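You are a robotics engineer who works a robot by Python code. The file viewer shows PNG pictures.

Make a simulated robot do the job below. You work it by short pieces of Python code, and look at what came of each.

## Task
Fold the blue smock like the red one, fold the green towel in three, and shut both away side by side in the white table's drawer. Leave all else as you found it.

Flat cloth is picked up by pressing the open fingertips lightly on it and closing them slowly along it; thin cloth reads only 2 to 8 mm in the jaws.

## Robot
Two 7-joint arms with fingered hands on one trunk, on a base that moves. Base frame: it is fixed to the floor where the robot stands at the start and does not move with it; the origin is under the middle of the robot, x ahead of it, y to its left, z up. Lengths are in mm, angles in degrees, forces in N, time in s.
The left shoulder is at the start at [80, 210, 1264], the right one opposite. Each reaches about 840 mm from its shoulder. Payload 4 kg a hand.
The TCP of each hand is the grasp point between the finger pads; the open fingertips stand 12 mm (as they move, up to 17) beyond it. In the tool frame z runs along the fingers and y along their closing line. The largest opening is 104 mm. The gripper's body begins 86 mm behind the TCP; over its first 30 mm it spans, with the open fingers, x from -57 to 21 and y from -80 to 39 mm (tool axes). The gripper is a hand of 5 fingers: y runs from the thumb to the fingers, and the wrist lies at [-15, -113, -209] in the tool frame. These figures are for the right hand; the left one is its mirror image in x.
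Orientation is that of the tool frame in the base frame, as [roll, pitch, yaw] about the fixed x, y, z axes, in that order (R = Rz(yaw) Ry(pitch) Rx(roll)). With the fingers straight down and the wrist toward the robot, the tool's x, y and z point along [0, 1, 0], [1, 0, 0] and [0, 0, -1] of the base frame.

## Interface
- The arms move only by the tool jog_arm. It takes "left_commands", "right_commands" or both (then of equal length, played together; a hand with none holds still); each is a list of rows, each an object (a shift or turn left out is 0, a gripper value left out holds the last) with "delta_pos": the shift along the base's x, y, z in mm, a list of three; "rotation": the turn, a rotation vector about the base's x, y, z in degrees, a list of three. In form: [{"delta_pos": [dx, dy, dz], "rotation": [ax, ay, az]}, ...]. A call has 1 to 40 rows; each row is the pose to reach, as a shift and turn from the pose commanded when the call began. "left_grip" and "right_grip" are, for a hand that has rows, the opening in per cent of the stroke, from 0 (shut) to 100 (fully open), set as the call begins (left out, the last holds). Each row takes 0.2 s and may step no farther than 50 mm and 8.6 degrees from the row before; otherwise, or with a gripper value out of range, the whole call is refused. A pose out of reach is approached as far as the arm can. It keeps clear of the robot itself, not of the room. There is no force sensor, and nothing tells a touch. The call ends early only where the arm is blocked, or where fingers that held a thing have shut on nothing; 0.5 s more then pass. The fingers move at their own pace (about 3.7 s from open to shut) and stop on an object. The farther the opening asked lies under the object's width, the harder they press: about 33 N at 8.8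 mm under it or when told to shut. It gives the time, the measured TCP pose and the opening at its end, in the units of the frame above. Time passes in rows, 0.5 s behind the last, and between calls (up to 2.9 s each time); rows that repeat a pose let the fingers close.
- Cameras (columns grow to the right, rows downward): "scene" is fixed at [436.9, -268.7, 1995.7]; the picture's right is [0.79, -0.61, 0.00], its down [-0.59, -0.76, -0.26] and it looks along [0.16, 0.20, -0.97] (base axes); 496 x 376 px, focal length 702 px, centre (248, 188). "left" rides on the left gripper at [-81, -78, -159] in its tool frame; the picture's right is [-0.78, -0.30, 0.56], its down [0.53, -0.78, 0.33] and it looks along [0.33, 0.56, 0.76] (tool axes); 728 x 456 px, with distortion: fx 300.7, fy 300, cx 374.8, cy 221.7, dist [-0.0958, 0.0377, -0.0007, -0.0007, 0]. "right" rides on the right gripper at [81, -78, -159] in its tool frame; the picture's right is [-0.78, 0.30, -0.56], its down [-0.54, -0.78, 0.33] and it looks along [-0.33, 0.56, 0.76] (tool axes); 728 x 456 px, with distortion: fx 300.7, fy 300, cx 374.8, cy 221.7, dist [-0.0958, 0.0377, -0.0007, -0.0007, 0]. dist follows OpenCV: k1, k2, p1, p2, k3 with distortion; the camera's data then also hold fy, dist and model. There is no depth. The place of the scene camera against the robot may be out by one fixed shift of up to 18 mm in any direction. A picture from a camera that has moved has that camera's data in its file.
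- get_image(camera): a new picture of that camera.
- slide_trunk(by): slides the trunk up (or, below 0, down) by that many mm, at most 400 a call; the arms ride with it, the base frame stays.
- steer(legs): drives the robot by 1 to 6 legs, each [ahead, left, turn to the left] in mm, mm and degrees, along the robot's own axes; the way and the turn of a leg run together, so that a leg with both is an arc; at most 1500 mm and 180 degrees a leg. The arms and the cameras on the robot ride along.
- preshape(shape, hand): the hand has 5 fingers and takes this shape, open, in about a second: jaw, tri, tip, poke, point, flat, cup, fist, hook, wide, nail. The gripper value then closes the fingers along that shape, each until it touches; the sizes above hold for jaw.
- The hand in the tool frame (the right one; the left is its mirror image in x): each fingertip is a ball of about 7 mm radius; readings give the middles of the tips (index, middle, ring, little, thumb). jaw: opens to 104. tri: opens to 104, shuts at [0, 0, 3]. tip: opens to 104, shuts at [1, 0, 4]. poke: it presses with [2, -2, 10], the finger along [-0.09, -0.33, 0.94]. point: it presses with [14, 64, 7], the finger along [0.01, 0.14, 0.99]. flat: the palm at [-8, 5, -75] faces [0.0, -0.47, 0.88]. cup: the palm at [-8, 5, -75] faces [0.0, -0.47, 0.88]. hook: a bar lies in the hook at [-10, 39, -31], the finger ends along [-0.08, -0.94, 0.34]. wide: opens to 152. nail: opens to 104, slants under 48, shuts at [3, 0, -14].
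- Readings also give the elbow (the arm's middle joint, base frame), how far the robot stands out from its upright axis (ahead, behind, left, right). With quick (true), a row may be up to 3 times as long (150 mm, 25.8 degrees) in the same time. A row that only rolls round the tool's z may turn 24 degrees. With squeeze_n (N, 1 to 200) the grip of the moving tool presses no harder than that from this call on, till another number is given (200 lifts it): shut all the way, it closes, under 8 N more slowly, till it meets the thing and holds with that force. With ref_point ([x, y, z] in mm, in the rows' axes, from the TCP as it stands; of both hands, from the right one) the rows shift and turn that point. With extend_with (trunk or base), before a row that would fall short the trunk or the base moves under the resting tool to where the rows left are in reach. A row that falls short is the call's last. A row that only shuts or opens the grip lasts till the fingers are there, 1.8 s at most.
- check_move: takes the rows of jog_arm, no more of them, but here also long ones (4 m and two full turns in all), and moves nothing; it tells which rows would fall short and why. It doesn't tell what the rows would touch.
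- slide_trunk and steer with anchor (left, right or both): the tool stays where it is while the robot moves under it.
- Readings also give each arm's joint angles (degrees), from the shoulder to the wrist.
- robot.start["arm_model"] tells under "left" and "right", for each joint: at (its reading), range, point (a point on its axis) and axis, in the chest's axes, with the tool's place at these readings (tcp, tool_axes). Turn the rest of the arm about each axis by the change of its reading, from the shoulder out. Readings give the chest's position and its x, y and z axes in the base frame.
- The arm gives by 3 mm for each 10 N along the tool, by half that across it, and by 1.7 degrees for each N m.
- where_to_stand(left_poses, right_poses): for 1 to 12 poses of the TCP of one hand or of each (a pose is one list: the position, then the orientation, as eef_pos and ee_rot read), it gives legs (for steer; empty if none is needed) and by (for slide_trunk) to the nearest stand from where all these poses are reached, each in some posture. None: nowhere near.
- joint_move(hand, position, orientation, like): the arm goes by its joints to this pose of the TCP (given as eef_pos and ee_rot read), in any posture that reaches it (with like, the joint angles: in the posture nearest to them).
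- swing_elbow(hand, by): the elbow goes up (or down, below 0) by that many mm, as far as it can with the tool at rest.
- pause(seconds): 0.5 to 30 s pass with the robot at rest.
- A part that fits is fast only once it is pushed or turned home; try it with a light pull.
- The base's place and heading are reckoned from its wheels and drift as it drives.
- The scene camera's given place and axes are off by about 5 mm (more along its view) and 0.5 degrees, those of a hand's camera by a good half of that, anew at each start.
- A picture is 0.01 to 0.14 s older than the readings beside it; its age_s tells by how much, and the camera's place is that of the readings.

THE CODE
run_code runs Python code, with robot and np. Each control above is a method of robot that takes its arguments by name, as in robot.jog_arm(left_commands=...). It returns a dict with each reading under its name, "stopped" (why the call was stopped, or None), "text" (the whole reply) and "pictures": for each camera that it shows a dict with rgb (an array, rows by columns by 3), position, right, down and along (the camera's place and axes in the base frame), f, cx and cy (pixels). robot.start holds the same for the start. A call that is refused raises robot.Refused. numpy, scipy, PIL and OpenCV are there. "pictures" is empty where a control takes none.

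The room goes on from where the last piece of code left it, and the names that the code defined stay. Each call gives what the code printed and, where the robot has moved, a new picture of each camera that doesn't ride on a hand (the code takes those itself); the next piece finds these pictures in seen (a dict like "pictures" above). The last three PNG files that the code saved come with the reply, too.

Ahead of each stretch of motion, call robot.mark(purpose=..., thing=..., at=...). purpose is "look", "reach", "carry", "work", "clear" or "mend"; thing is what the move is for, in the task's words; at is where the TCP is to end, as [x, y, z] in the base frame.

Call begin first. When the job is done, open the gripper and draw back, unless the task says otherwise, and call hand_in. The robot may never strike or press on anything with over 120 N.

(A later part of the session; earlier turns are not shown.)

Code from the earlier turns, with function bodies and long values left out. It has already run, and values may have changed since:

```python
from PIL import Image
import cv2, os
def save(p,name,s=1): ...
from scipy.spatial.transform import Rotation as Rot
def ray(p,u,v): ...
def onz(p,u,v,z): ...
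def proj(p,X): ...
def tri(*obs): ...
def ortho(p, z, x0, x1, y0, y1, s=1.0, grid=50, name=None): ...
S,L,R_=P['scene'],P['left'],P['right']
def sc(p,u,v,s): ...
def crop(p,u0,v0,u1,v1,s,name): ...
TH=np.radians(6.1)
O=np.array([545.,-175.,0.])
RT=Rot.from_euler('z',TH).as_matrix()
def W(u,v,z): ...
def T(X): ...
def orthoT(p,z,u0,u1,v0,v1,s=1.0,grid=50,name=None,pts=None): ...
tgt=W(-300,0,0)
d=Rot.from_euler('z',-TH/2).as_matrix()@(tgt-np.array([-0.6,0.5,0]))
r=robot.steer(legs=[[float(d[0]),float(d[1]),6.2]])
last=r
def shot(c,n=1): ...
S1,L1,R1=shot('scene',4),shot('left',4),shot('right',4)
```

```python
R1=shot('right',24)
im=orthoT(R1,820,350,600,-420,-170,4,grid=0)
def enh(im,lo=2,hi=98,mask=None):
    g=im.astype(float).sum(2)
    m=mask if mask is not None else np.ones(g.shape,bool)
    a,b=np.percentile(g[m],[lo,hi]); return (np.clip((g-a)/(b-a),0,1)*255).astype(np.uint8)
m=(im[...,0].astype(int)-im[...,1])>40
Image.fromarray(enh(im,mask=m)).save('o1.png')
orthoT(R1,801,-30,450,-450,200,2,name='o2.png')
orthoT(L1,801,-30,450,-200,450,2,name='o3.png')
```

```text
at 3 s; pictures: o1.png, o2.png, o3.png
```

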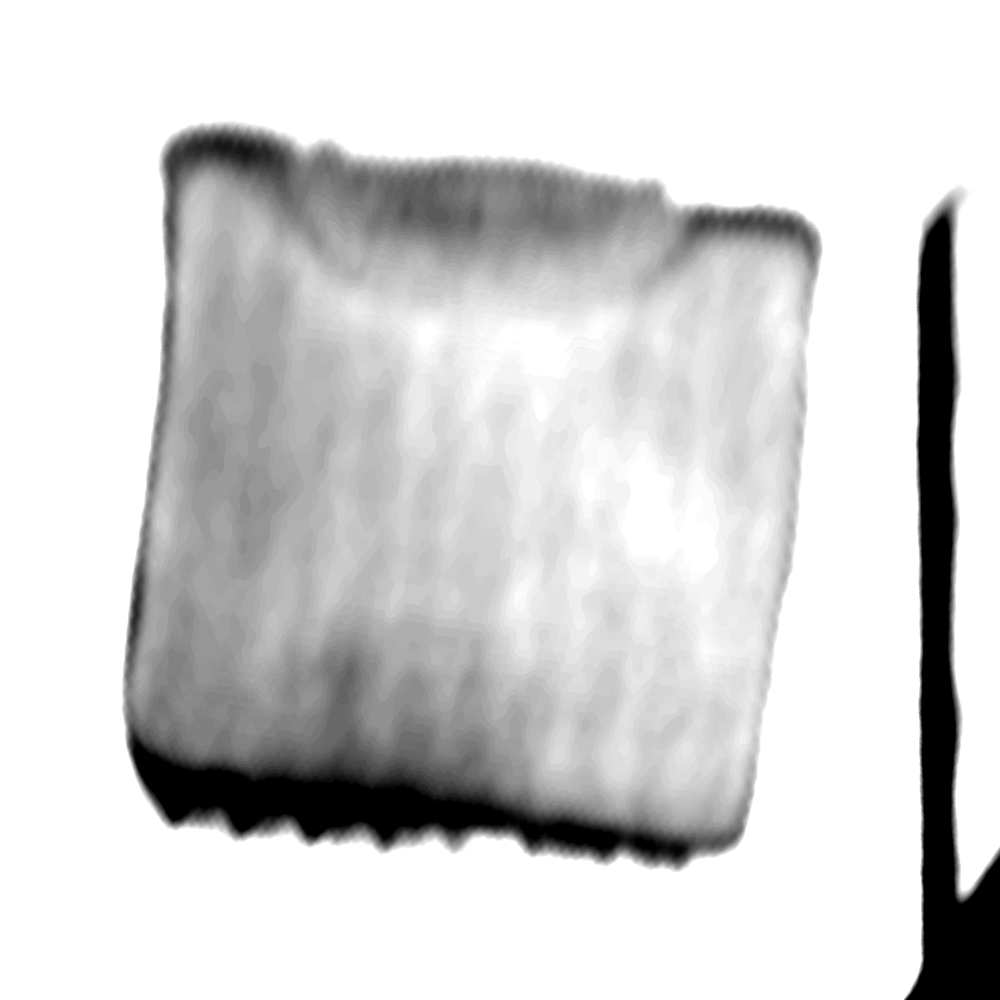

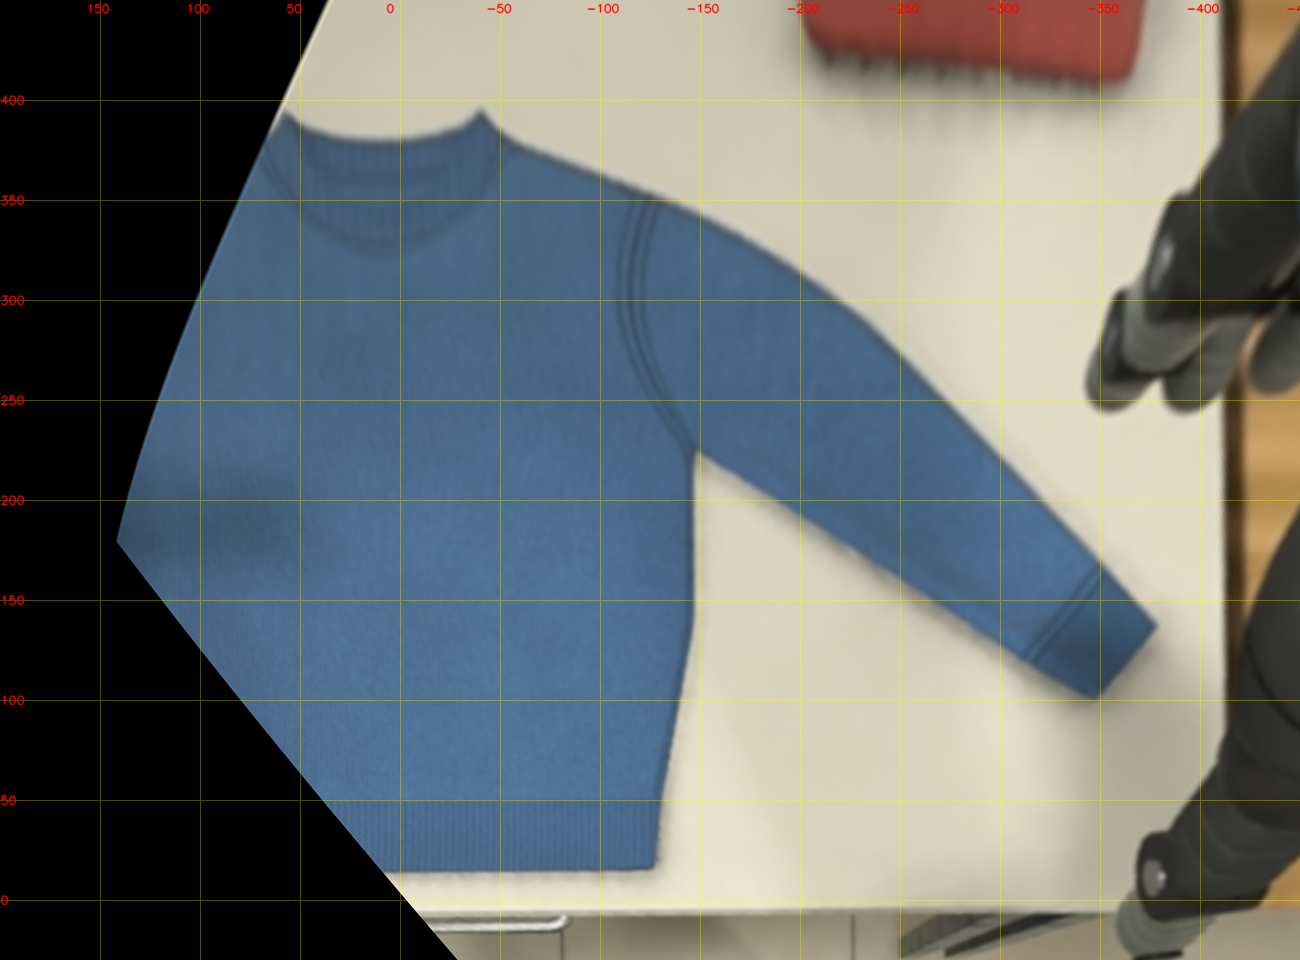

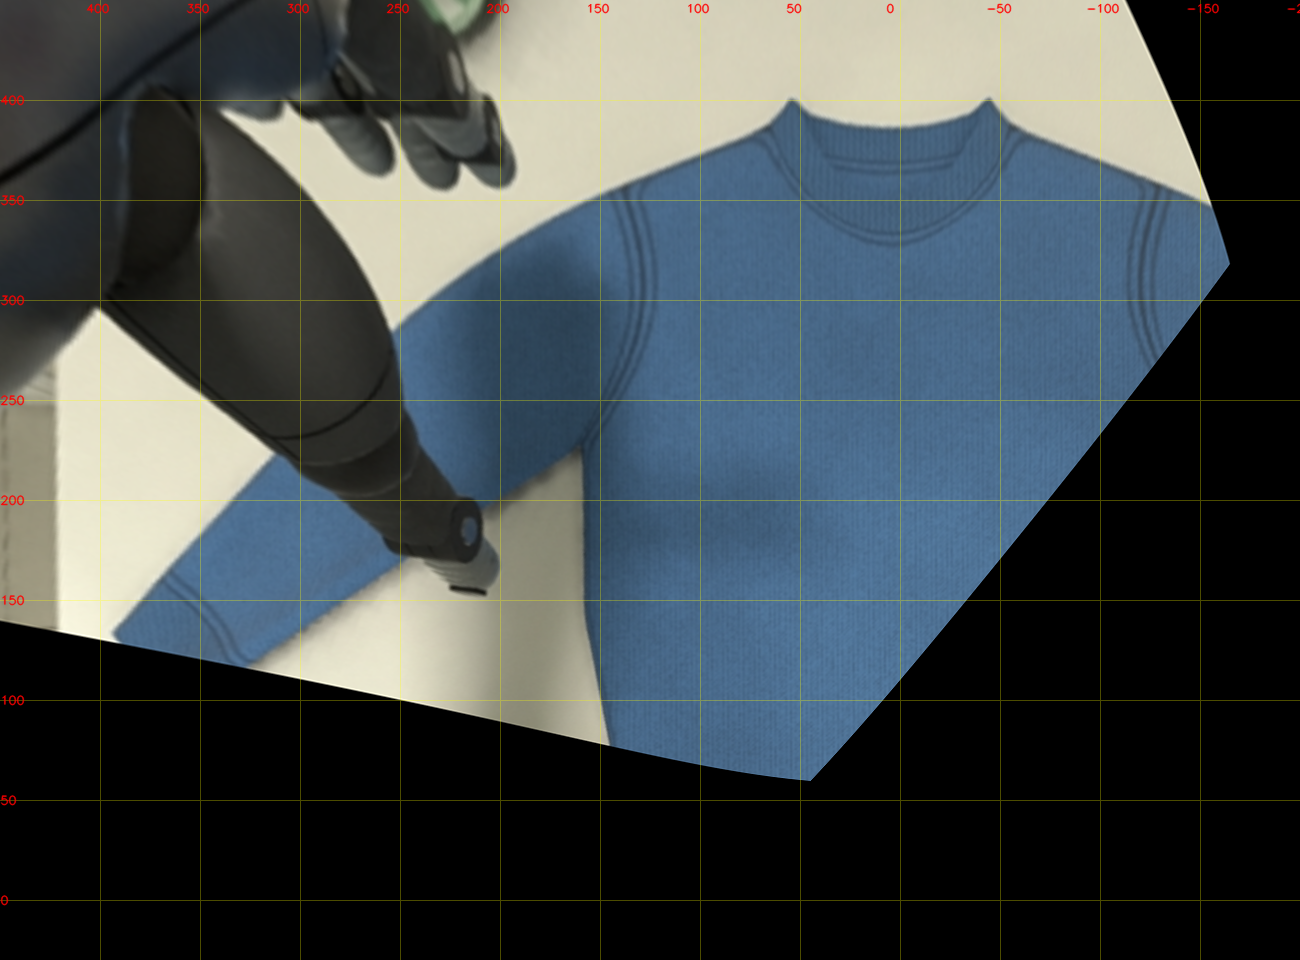

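```python
from scipy.interpolate import CubicSpline, PchipInterpolator
from scipy.spatial.transform import Slerp, RotationSpline
R0=np.array([[0,1,0],[1,0,0],[0,0,-1.]]).T   # columns: tool x,y,z  (fingers down, wrist toward robot)
def ORI(yaw=0,pitch=0,roll=0):
    # table frame; pitch>0: fingers point ahead (away from wrist); roll>0: fingers point to the hand's left; yaw>0: turn left
    return Rot.from_euler('z',yaw,degrees=True).as_matrix()@Rot.from_euler('y',-pitch,degrees=True).as_matrix()@Rot.from_euler('x',roll,degrees=True).as_matrix()@R0
def meas(r,h): return T(r[h+'_eef_pos']), RT.T@Rot.from_euler('xyz',r[h+'_ee_rot'],degrees=True).as_matrix()
CMD={h:meas(last,h) for h in ['left','right']}
def sync(r,hs=('left','right')):
    for h in hs: CMD[h]=meas(r,h)
def path(h,wps,speed=35,rspeed=7,ease=True):
    # wps: list of (pos,R or None); smooth path through them, returns dense samples + cost parameter
    P_=[np.array(CMD[h][0],float)];Rs=[CMD[h][1]]
    for w in wps:
        P_.append(np.array(w[0],float));Rs.append(Rs[-1] if len(w)<2 or w[1] is None else w[1])
    s=[0]
    for i in range(1,len(P_)):
        sp=wps[i-1][2] if len(wps[i-1])>2 else speed
        a=np.degrees(Rot.from_matrix(Rs[i]@Rs[i-1].T).magnitude())
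        s.append(s[-1]+max(np.linalg.norm(P_[i]-P_[i-1])/sp,a/rspeed,0.3))
    return np.array(s),np.array(P_),Rs
def sample(s,P_,Rs,n):
    t=np.linspace(0,s[-1],n+1)[1:]
    pos=PchipInterpolator(s,P_,axis=0)(t) if len(s)>2 else P_[0]+(P_[1]-P_[0])*(t/s[-1])[:,None]
    rr=Slerp(s,Rot.from_matrix(np.array(Rs)))(np.clip(t,0,s[-1])).as_matrix()
    return list(zip(pos,rr))
def rows_of(h,poses):
    p0,r0=CMD[h]
    return [dict(delta_pos=[float(x) for x in RT@(p-p0)],rotation=[float(x) for x in RT@Rot.from_matrix(r@r0.T).as_rotvec(degrees=True)]) for p,r in poses]
def okstep(h,poses,mx=49,mr=8.4):
    pp,pr=CMD[h]
    for p,r in poses:
        if np.linalg.norm(p-pp)>mx or np.degrees(Rot.from_matrix(r@pr.T).magnitude())>mr: return False
        pp,pr=p,r
    return True
def plan(left=None,right=None,speed=35,rspeed=7,hold=0):
    D={h:path(h,w,speed,rspeed) for h,w in (('left',left),('right',right)) if w}
    if len(D)==2 and len(left)==len(right):
        s=np.concatenate([[0],np.cumsum(np.maximum(np.diff(D['left'][0]),np.diff(D['right'][0])))])
        D={h:(s,)+D[h][1:] for h in D}
    n=int(np.ceil(max(d[0][-1] for d in D.values())))
    while True:
        PS={h:sample(*D[h],n) for h in D}
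        if all(okstep(h,PS[h]) for h in PS): break
        n+=1
    for h in PS: PS[h]+= [PS[h][-1]]*hold
    return PS
def show(r):
    o='t %.1f stopped %s'%(r['t'],r['stopped'])
    for h in ['left','right']:
        p,Rm=meas(r,h)
        o+='\n %s %s err %s rerr %.1f w %.1f q %s elb %s'%(h,p,p-CMD[h][0],np.degrees(Rot.from_matrix(Rm@CMD[h][1].T).magnitude()),r[h+'_width'],np.round(r[h+'_joint angles']).astype(int),T(r[h+'_elbow']).round())
    print(o,' chest',T(r['chest position']))
LOG=[]
def run(PS,lg=None,rg=None,quiet=False,**kw):
    global last
    n=len(next(iter(PS.values())))
    for a in range(0,n,40):
        args=dict(kw)
        for h in PS: args[h+'_commands']=rows_of(h,PS[h][a:a+40])
        if lg is not None: args['left_grip']=lg
        if rg is not None: args['right_grip']=rg
        r=robot.jog_arm(**args); last=r; LOG.append(r)
        for h in PS: CMD[h]=PS[h][a:a+40][-1]
        if not quiet or r['stopped']: show(r)
        if r['stopped']:
            print(r['text']); sync(r,PS.keys()); break
    return r
def chk(PS):
    n=len(next(iter(PS.values())));idx=list(range(n)) if n<=40 else list(np.linspace(0,n-1,40).round().astype(int))
    r=robot.check_move(**{h+'_commands':rows_of(h,[PS[h][i] for i in idx]) for h in PS}); print(n,'rows:',r['text'][:900]); return r
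def go(left=None,right=None,lg=None,rg=None,speed=35,rspeed=7,hold=0,**kw): return run(plan(left,right,speed,rspeed,hold),lg,rg,**kw)
def mark(purpose,thing,at): robot.mark(purpose=purpose,thing=thing,at=[float(x) for x in W(*at)])
def camat(h,p,Rm):
    sx=1 if h=='right' else -1
    src=R1 if h=='right' else L1
    pm,Rr=M1[h]
    q=dict(src);q['position']=W(*(p+Rm@Rr.T@(T(src['position'])-pm)))
    for k in ['right','down','along']: q[k]=RT@Rm@Rr.T@RT.T@np.array(src[k])
    return q
M1={h:meas(last,h) for h in ['left','right']}
print(CMD)
red=[W(570,-212,820),W(550,-378,820),W(395,-358,820),W(412,-203,820)]
for p,o in [((400,-370,890),ORI(0,0,0)),((420,-380,880),ORI(-10,10,0)),((440,-385,880),ORI(-15,15,0)),((430,-370,890),ORI(-25,10,0))]:
    c=camat('right',np.array(p),o);print(p,T(c['position']),proj(c,red).round().tolist())
    chk(plan(right=[(p,o)]))
```

```text
{'left': (array([208.6, 155.3, 921.4]), array([[-0.,  1., -0.],
       [ 1.,  0.,  0.],
       [ 0., -0., -1.]])), 'right': (array([  23.3, -272.5, 1021.9]), array([[-0.,  1., -0.],
       [ 1.,  0., -0.],
       [-0., -0., -1.]]))}
(400, -370, 890) [ 321.4 -288.4 1049.6] [[260.0, 63.0], [383.0, 174.0], [310.0, 292.0], [131.0, 165.0]]
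12 rows: every row is in reach
right fingertips at the last pose, as now bent (base frame): [[1037.0, -488.0, 888.0], [1040.0, -504.0, 887.0], [1042.0, -521.0, 891.0], [1042.0, -536.0, 910.0], [922.0, -506.0, 889.0]]
(420, -380, 880) [ 330.6 -281.4 1023.6] [[185.0, 81.0], [343.0, 183.0], [293.0, 328.0], [29.0, 219.0]]
13 rows: every row is in reach
right fingertips at the last pose, as now bent (base frame): [[1059.0, -505.0, 888.0], [1059.0, -522.0, 887.0], [1057.0, -539.0, 891.0], [1051.0, -554.0, 910.0], [944.0, -504.0, 868.0]]
(440, -385, 880) [ 347.9 -275.8 1013.8] [[137.0, 101.0], [322.0, 200.0], [284.0, 367.0], [-85.0, 288.0]]
13 rows: every row is in reach
right fingertips at the last pose, as now bent (base frame): [[1079.0, -513.0, 893.0], [1077.0, -530.0, 892.0], [1074.0, -547.0, 896.0], [1064.0, -561.0, 914.0], [966.0, -502.0, 863.0]]
(430, -370, 890) [ 369.2 -251.6 1033.6] [[120.0, 111.0], [319.0, 188.0], [308.0, 354.0], [-4.0, 337.0]]
13 rows: every row is in reach
right fingertips at the last pose, as now bent (base frame): [[1067.0, -509.0, 898.0], [1062.0, -526.0, 897.0], [1056.0, -542.0, 901.0], [1046.0, -554.0, 920.0], [956.0, -478.0, 878.0]]
at 3 s; pictures: scene
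```

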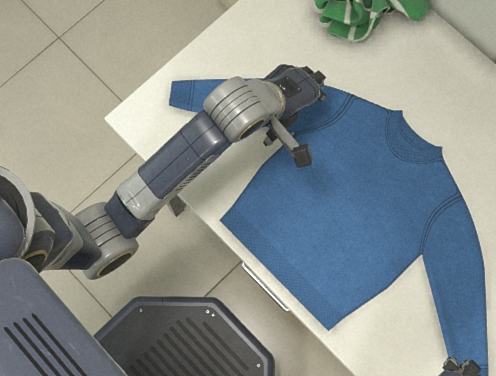

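```python
mark('look','red smock',(405,-360,885))
go(right=[((405,-360,885),ORI(-12,8,0))],rg=50)
print(last['right_fingertips'])
R2=shot('right',12); save(R2,'right.png',1.8)
im=orthoT(R2,820,350,600,-420,-170,4,name='o2.png')
im=orthoT(R2,820,350,600,-420,-170,4,grid=0)
m=(im[...,0].astype(int)-im[...,1])>40
Image.fromarray(enh(im,mask=m)).save('o1.png')
```

```text
t 5.6 stopped None
 left [207.5 155.6 922.1] err [-1.1  0.3  0.7] rerr 0.1 w 103.6 q [ -3  17  -5 102  -4 -82   8] elb [-160.  208.  971.]
 right [ 403.9 -358.8  885.5] err [-1.1  1.2  0.5] rerr 0.1 w 51.8 q [ 35  54 -53  46  28 -43  19] elb [ -40. -359. 1080.]  chest [-304.1   -1.5 1263.9]
[[5.8, 32.3, 4.2], [-10.7, 33.3, 4.3], [-27.3, 34.5, 0.2], [-43.0, 36.0, -11.9], [0.3, -34.4, 2.5]]
at 6 s; pictures: scene, right.png, o2.png, o1.png
```

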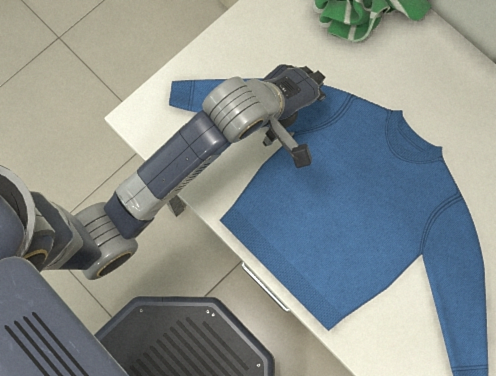

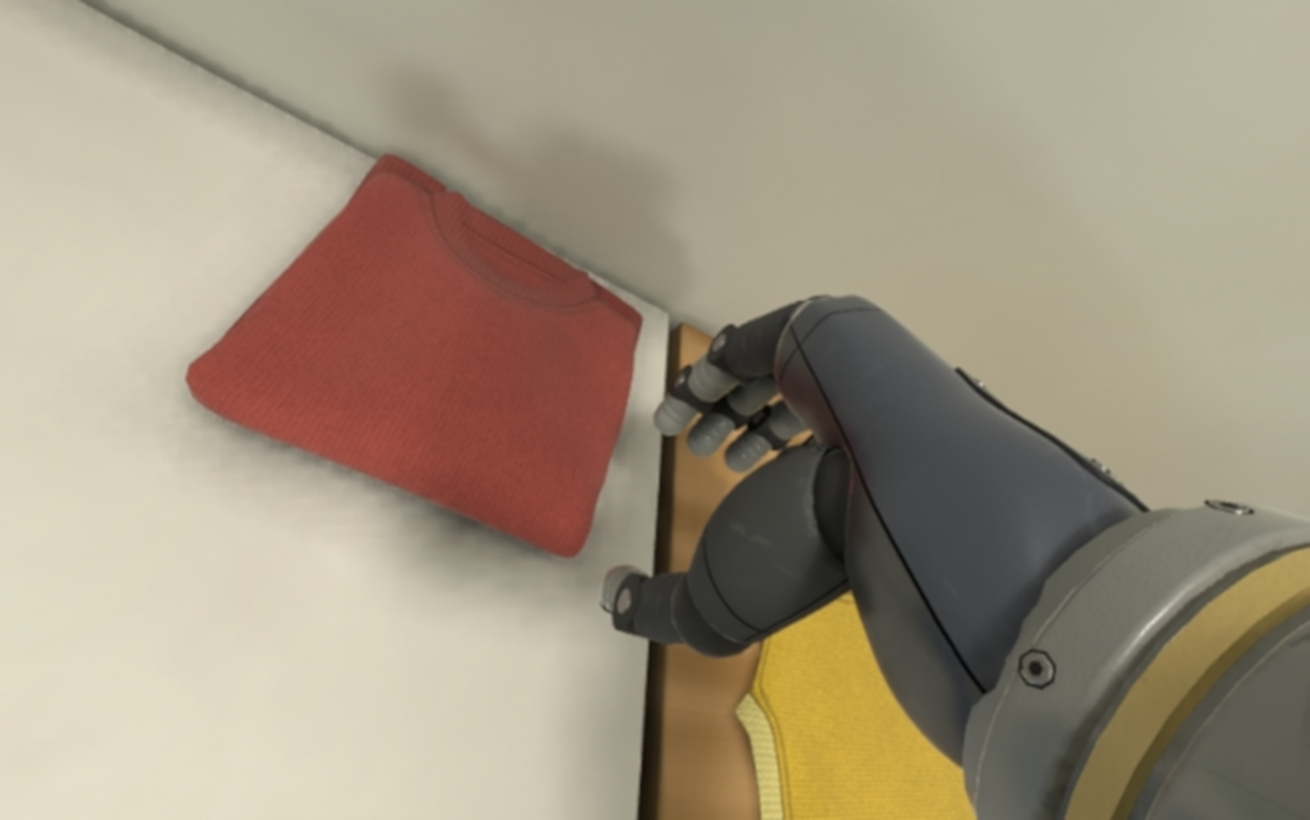

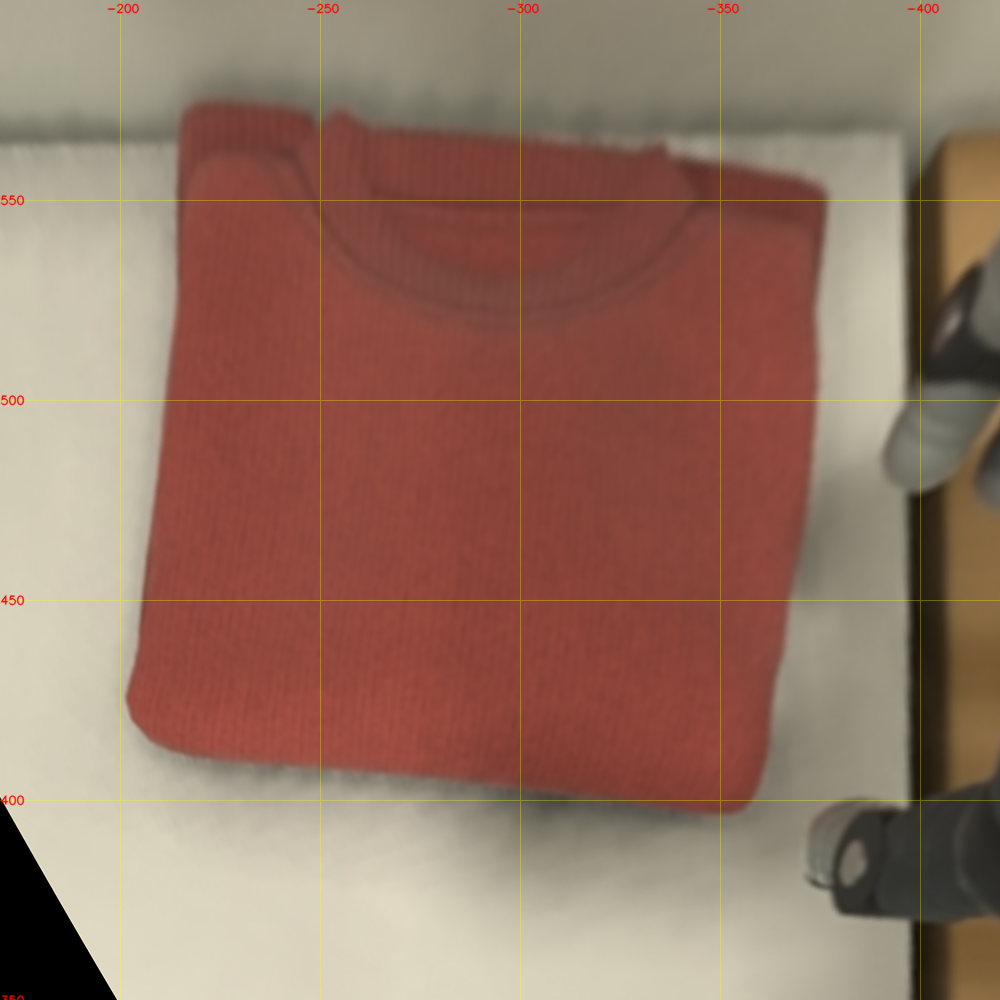

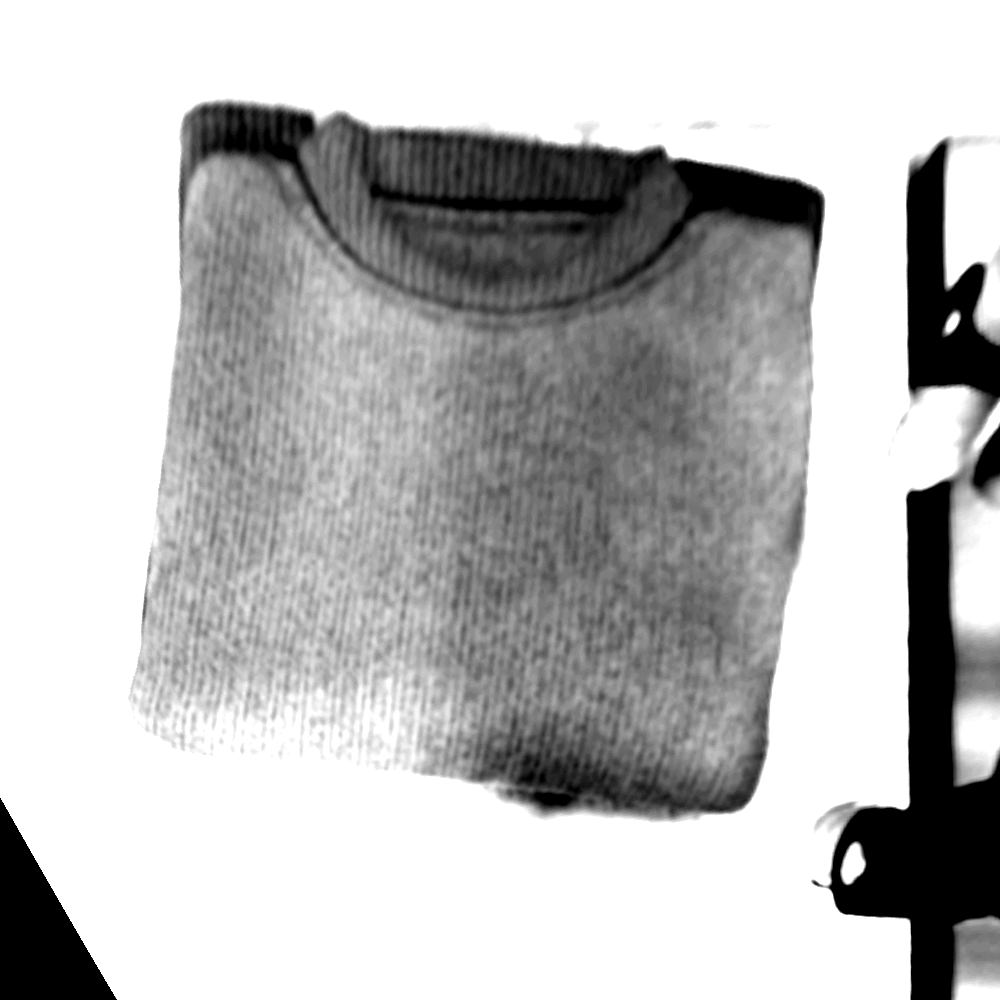

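```python
def tipsW(r,h):
    Rm=Rot.from_euler('xyz',r[h+'_ee_rot'],degrees=True).as_matrix()
    return np.array(r[h+'_eef_pos'])+np.array(r[h+'_fingertips'])@Rm.T
def drawtips(p,r,h,box,s,name):
    u0,v0,u1,v1=box
    im=cv2.resize(p['rgb'][v0:v1,u0:u1],None,fx=s,fy=s,interpolation=cv2.INTER_CUBIC)
    for X in tipsW(r,h):
        uv=proj(p,X)[0];d=(X-p['position'])@p['along']
        cv2.circle(im,(int((uv[0]-u0+.5)*s),int((uv[1]-v0+.5)*s)),int(7*p['f']/d*s),(255,0,0),1)
    Image.fromarray(im).save(name)
L2=shot('left',6);S2=shot('scene',6)
drawtips(R2,last,'right',(310,190,460,370),6,'c1.png')
drawtips(L2,last,'left',(290,170,450,400),5,'c2.png')
drawtips(S2,last,'left',(230,50,350,170),8,'c3.png')
```

```text
at 6 s; pictures: c1.png, c2.png, c3.png
```

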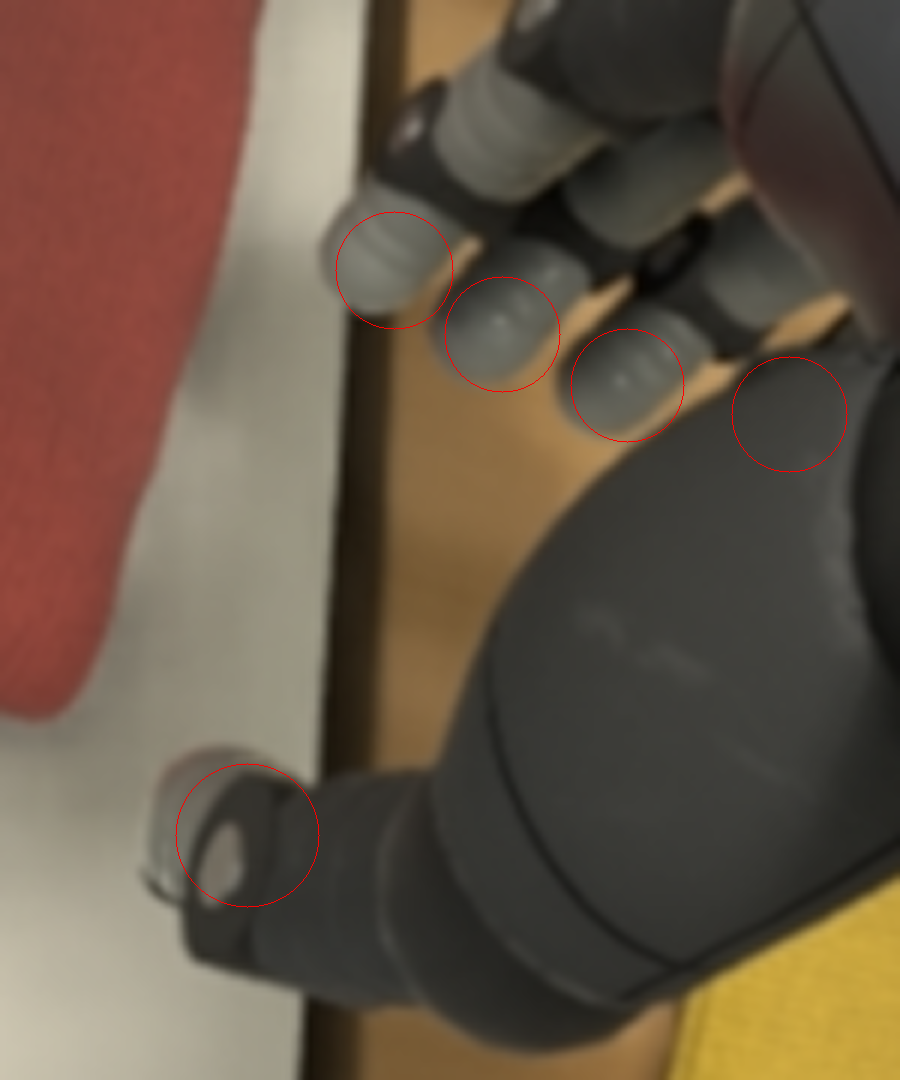

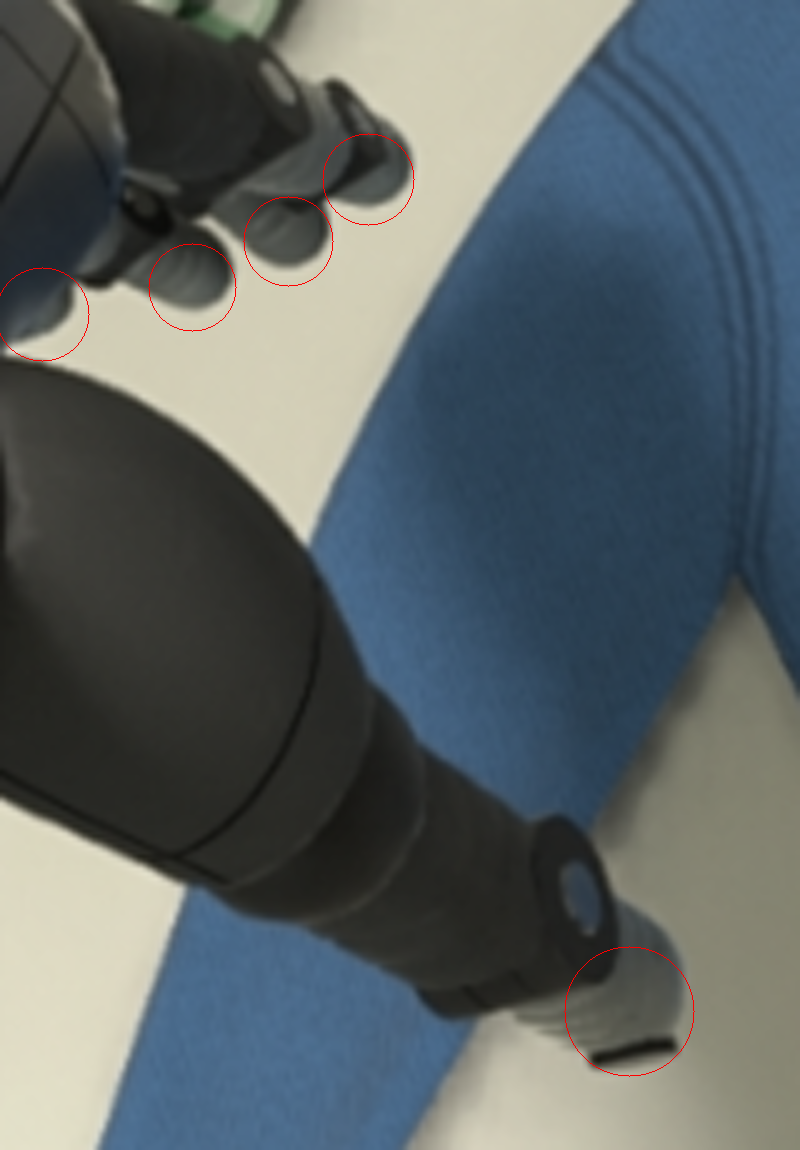

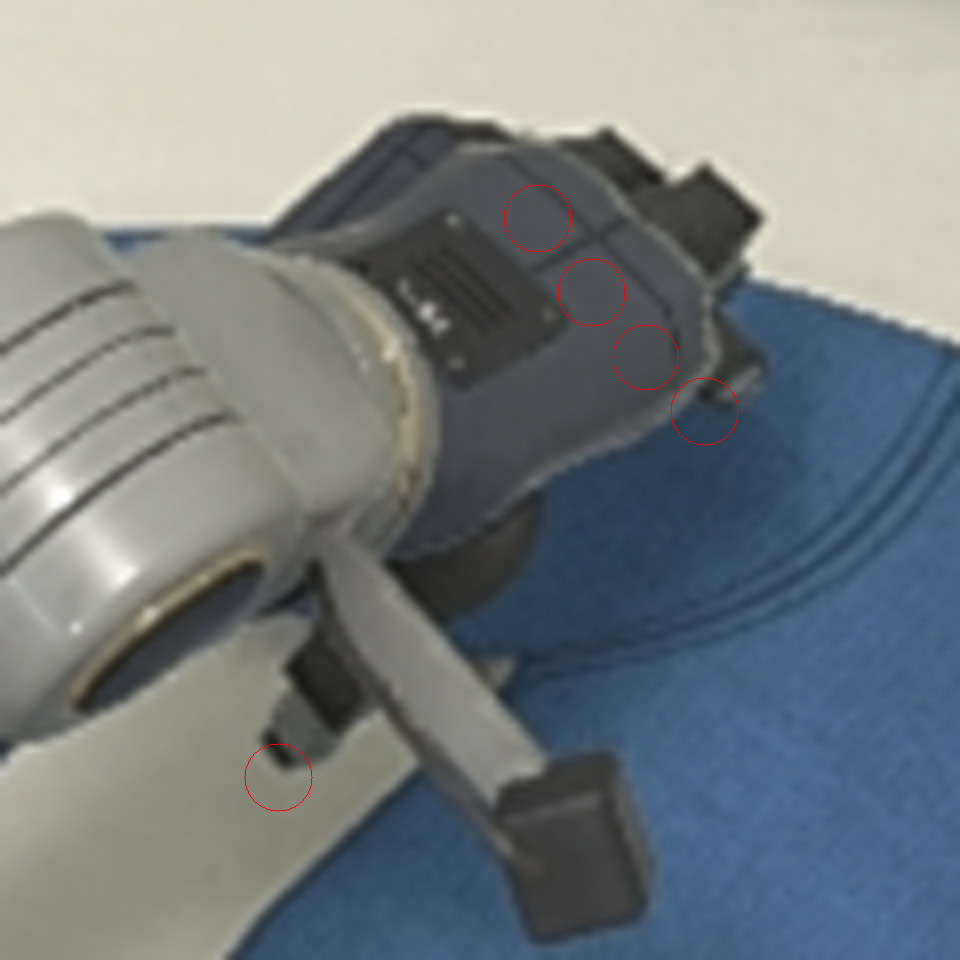

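```python
from scipy.optimize import least_squares
def corr(p,c,x):
    q=dict(p);B=np.array([p['right'],p['down'],p['along']]).T
    B2=B@Rot.from_rotvec(np.radians(x[3:6])).as_matrix()
    q['position']=np.array(p['position'])+B@x[:3];q['right'],q['down'],q['along']=B2.T
    return q
def odo(p,x):
    Rz=Rot.from_euler('z',x[2],degrees=True).as_matrix();q=dict(p)
    q['position']=Rz@np.array(p['position'])+np.array([x[0],x[1],0])
    for k in ['right','down','along']: q[k]=Rz@np.array(p[k])
    return q
OBS=[('scene',S,0,2.5,dict(hemL=(551,550),hemR=(822,826),pitL=(737,331),pitR=(1056,635),cLi=(423,262),cLo=(430,203),nL=(1004,277),nR=(1105,367))),
('left',L,1,1.8,dict(hemL=(1129,277),pitL=(838,124),cLi=(702,431),cLo=(645,418))),
('right',R_,1,1.8,dict(hemL=(366,160),hemR=(648,323),pitL=(454,21),pitR=(704,201),nL=(597,19),nR=(663,71))),
('left',L1,0,1.8,dict(pitL=(788,513),nL=(813,208),nR=(947,109),cLo=(527,812))),
('right',R1,0,1.8,dict(hemR=(274,459),pitR=(478,259),nL=(377,4),nR=(472,79),cRi=(622,513),cRo=(664,491)))]
names=['hemL','hemR','pitL','pitR','cLi','cLo','nL','nR','cRi','cRo']
tR=tipsW(last,'right');tL=tipsW(last,'left')
TO=[('right',R2,tR[i],proj(R2,tR[i])[0]+np.array(d)) for i,d in [(0,(-2.3,-2.1)),(1,(-2.2,-2.0)),(2,(-1.8,-1.2)),(4,(-3.8,-2.5))]]+[('left',L2,tL[i],proj(L2,tL[i])[0]+np.array(d)) for i,d in [(0,(0,-4)),(1,(0,-3.8)),(2,(-.4,-4)),(4,(-1.6,-5.5))]]+[('scene',S2,tL[4],proj(S2,tL[4])[0]+np.array((3.2,-5.5)))]
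def unpack(x): return dict(scene=x[0:6],left=x[6:12],right=x[12:18]),x[18:21],x[21],x[22:].reshape(-1,2)
def res(x):
    C,od,z,pts=unpack(x);o=[]
    for c,p,early,s,ob in OBS:
        q=corr(p,c,C[c]); q=odo(q,od) if early else q
        for k,(u,v) in ob.items(): o+=list((proj(q,[*pts[names.index(k)],z])[0]-np.array(sc(p,u,v,s)[1:]))/0.7)
    for c,p,X,uv in TO: o+=list((proj(corr(p,c,C[c]),X)[0]-uv)/1.2)
    o+=list(C['scene']/[9,9,12,.4,.4,.4])+list(C['left']/[2,2,3,.3,.3,.3])+list(C['right']/[2,2,3,.3,.3,.3])+list(od/[4,4,.4])
    return np.array(o)
p0=[]
for k in names:
    for c,p,e,s,ob in OBS:
        if k in ob: p0.append(onz(*sc(p,*ob[k],s),800)[:2]);break
sol=least_squares(res,np.concatenate([np.zeros(21),[800],np.ravel(p0)]))
CAL,od,zc,pts=unpack(sol.x); print(CAL,od,zc,np.sqrt(np.mean(sol.fun**2)), np.sqrt(np.linalg.inv(sol.jac.T@sol.jac)[21,21]))
F={k:T([*p,zc]) for k,p in zip(names,pts)}; print(F)
def shot(c,n=3):
    ps=[robot.get_image(camera=c)['pictures'][c] for i in range(n)]
    p=dict(ps[-1]);p['rgb']=np.mean([q['rgb'].astype(float) for q in ps],0).round().astype(np.uint8);return corr(p,c,CAL[c])
Sc=corr(S,'scene',CAL['scene'])
orthoT(Sc,zc,-50,620,-450,450,1.5,name='o1.png',pts=list(F.values()))
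```

```text
{'scene': array([ -5. ,   6. , -10.1,  -0.2,  -0.1,  -0.2]), 'left': array([-0.7,  3. , -1.2,  0.1,  0.3, -0.2]), 'right': array([ 2. ,  1.9,  0.5,  0.2, -0. ,  0.2])} [-3.9  2.7 -0. ] 804.491185682857 0.5541051021524164 2.0789381450373314
{'hemL': array([ 14.2, 135.5, 804.5]), 'hemR': array([  17. , -129.1,  804.5]), 'pitL': array([222.8, 158.7, 804.5]), 'pitR': array([ 224.7, -150. ,  804.5]), 'cLi': array([ 94.4, 354.7, 804.5]), 'cLo': array([130.6, 386.7, 804.5]), 'nL': array([393.5,  54.5, 804.5]), 'nR': array([394.5, -43.1, 804.5]), 'cRi': array([  99.7, -349.1,  804.5]), 'cRo': array([ 135.7, -377.2,  804.5])}
at 6 s; pictures: o1.png
```

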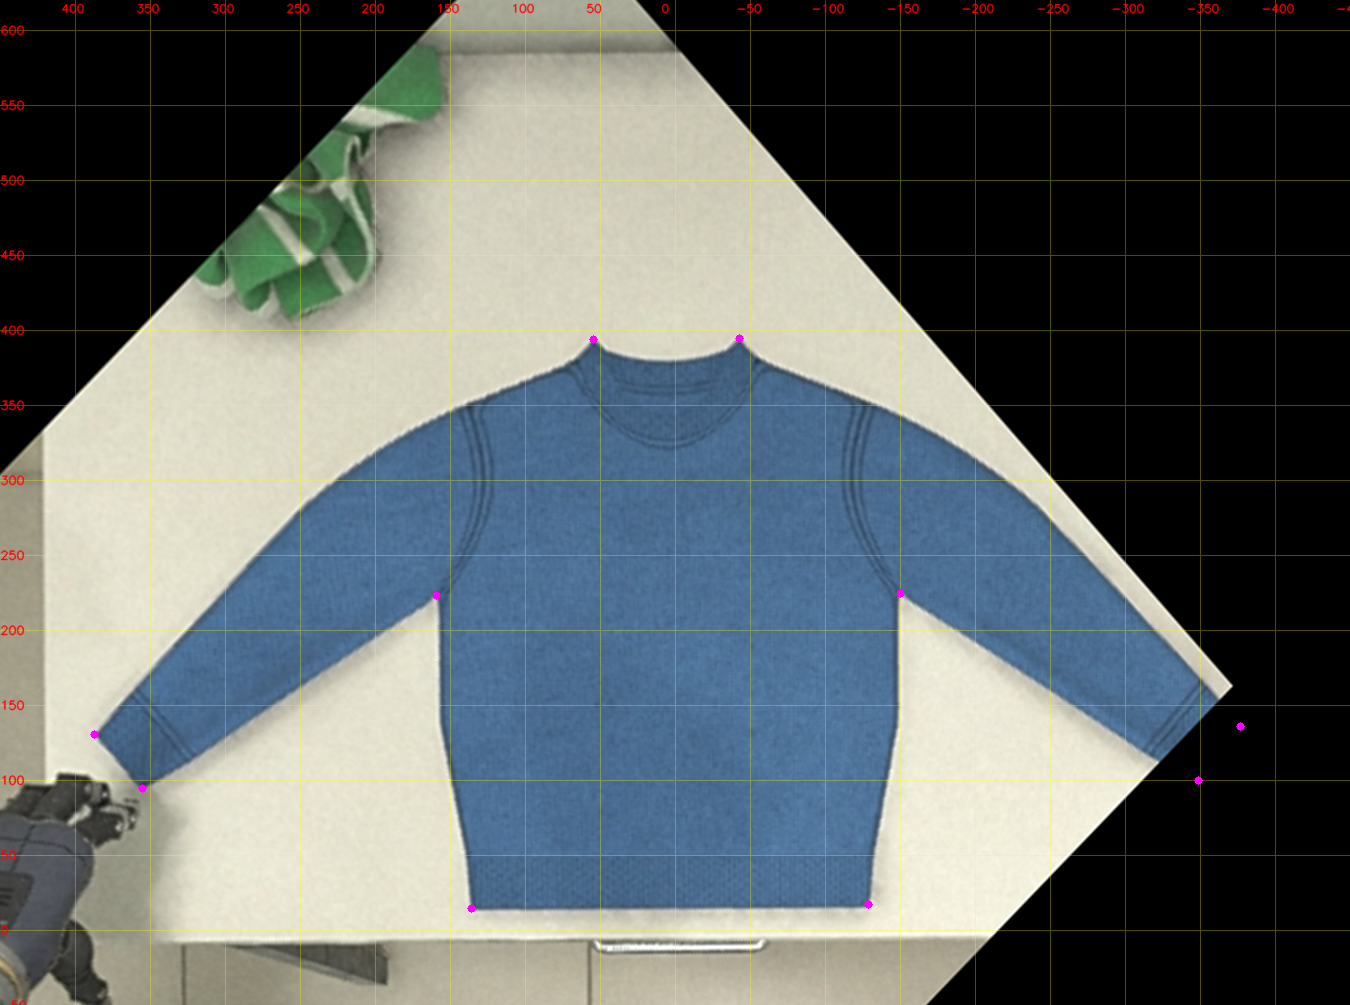

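```python
VC=4.5
mark('reach','blue smock',(324,VC+121,826))
PS=plan(left=[((305,132,875),ORI(0,1.5)),((324,VC+121,826),None,20)],right=[((335,-160,872),ORI(0,1.5)),((324,VC-121,826),None,20)])
chk(PS); run(PS,lg=33,rg=33)
print(last['left_fingertips'],last['right_fingertips'])
L3,R3=shot('left'),shot('right');save(L3,'left.png',1.8);save(R3,'right.png',1.8)
```

```text
10 rows: every row is in reach
left fingertips at the last pose, as now bent (base frame): [[911.0, -15.0, 825.0], [910.0, 2.0, 824.0], [909.0, 19.0, 828.0], [904.0, 34.0, 847.0], [794.0, -21.0, 823.0]]
right fingertips at the last pose, as now bent (base frame): [[910.0, -246.0, 824.0], [912.0, -263.0, 824.0], [914.0, -279.0, 828.0], [918.0, -295.0, 840.0], [844.0, -259.0, 823.0]]
t 8.8 stopped None
 left [322.9 126.2 826.6] err [-1.1  0.7  0.6] rerr 0.3 w 35.4 q [ -6  31  -6  63  -5 -56  13] elb [-91. 198. 996.]
 right [ 322.6 -115.9  827. ] err [-1.4  0.6  1. ] rerr 0.2 w 33.8 q [ 21  42 -61  63  13 -55  39] elb [ -51. -294. 1034.]  chest [-303.5   -1.  1263.4]
[[-6.4, 24.3, 3.6], [11.4, 25.2, 3.7], [26.7, 25.1, 0.1], [41.9, 26.7, -11.9], [0.8, -25.1, 3.0]] [[6.9, 23.9, 4.4], [-11.4, 24.5, 3.7], [-26.7, 25.0, -0.3], [-42.7, 27.0, -12.6], [0.0, -25.4, 3.7]]
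at 9 s; pictures: scene, left.png, right.png
```

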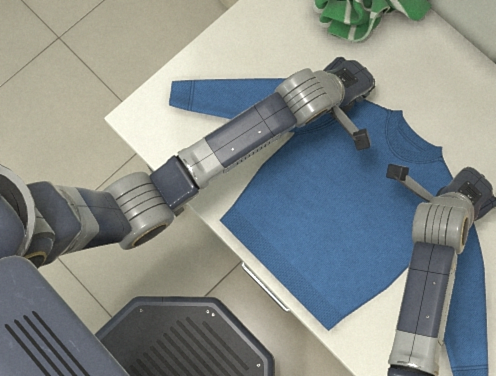

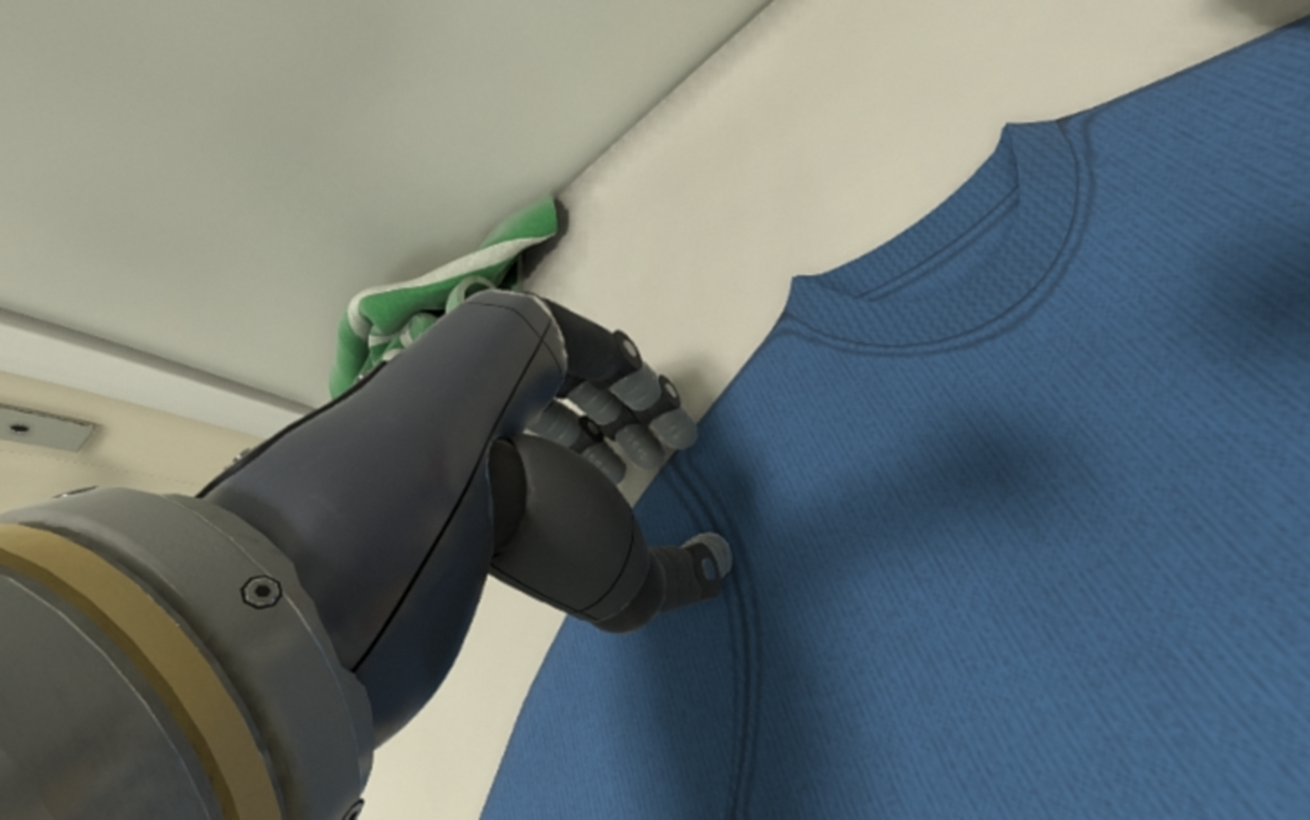

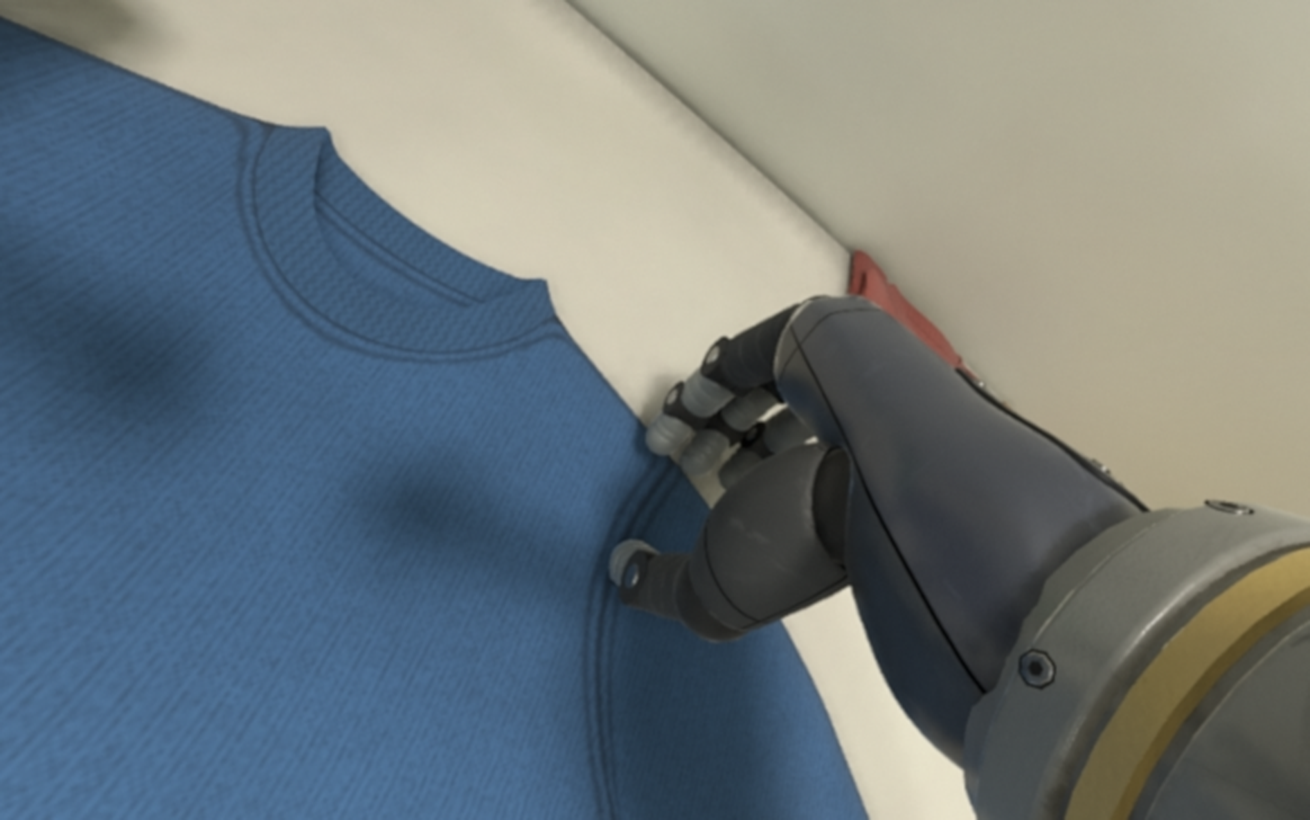

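```python
for a,b in [((793,276),(328,127)),((1006,123),(546,280)),((866,298),(317,203)),((1018,187),(483,301))]:
    X,e=tri(sc(L3,*a,1.8),sc(R3,*b,1.8));print(T(X),e)
print(T(onz(*sc(L3,640,135,1.8),800)),T(onz(*sc(R3,700,120,1.8),800)))
```

```text
[395.   55.  802.9] [0.6, 0.6]
[394.8 -42.9 803.5] [0.9, 0.9]
[362.7  36.7 804.6] [0.9, 0.9]
[366.1 -27.6 805.1] [0.5, 0.5]
[573.4  85.7 800. ] [586.5 -67.6 800. ]
at 9 s; pictures: none, as the robot has not moved
```

```python
mark('reach','blue smock',(325,VC+121,811))
go(left=[((325,VC+120,811),None)],right=[((325,VC-121,811),None)],speed=5)
print(last['left_fingertips'],last['right_fingertips'])
for h in ['left','right']: print(tipsW(last,h)[:,2]-7)
```

```text
t 10.1 stopped None
 left [323.1 125.2 813.2] err [-1.9  0.7  2.2] rerr 0.3 w 35.5 q [ -6  31  -6  60  -5 -53  13] elb [-91. 198. 996.]
 right [ 323.6 -115.5  813.6] err [-1.4  1.   2.6] rerr 0.2 w 34.0 q [ 20  42 -61  60  12 -53  39] elb [ -50. -291. 1033.]  chest [-304.5   -0.9 1263.5]
[[-6.4, 24.3, 3.6], [11.4, 25.2, 3.7], [26.7, 25.1, 0.1], [41.9, 26.7, -11.9], [0.8, -25.1, 3.0]] [[6.9, 23.9, 4.4], [-11.4, 24.5, 3.7], [-26.7, 25.0, -0.3], [-42.7, 27.0, -12.6], [0.0, -25.4, 3.7]]
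[803.2 803.1 806.6 818.6 802.6]
[802.8 803.5 807.6 819.9 802.3]
at 10 s; pictures: scene
```

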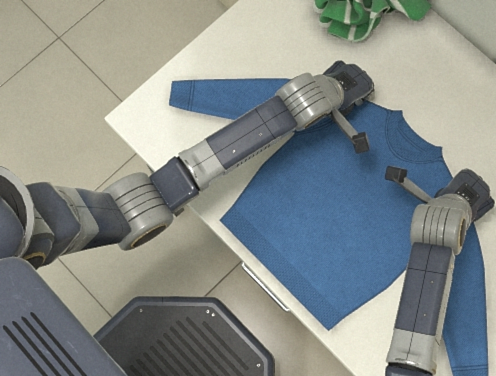

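```python
def hold(hs,n=1,**kw): return run({h:[CMD[h]]*n for h in hs},**kw)
hold(['left','right'],2,lg=0,rg=0)
print(last['left_fingertips'],last['right_fingertips'])
def pics(hs=('left','right'),s=1.8):
    out=[]
    for h in hs:
        p=shot(h);save(p,h+'.png',s if h!='scene' else 2.5);out.append(p)
    return out
L3,R3=pics()
```

```text
t 12.5 stopped None
 left [323.5 125.6 812.4] err [-1.5  1.1  1.4] rerr 0.3 w 0.0 q [ -6  31  -6  60  -5 -53  13] elb [-91. 198. 996.]
 right [ 323.8 -115.1  813.8] err [-1.2  1.4  2.8] rerr 0.2 w 0.0 q [ 20  42 -61  60  12 -53  39] elb [ -51. -291. 1033.]  chest [-304.2   -0.8 1263.4]
[[-6.8, -0.3, 3.1], [10.9, -1.2, 3.8], [28.4, -0.2, 0.3], [42.1, 0.8, -11.4], [0.6, 1.2, -0.2]] [[7.2, 2.9, 4.0], [-12.5, 1.4, 3.1], [-27.0, 0.3, 1.4], [-42.9, 1.9, -12.1], [-0.9, -6.1, 2.9]]
at 13 s; pictures: scene, left.png, right.png
```

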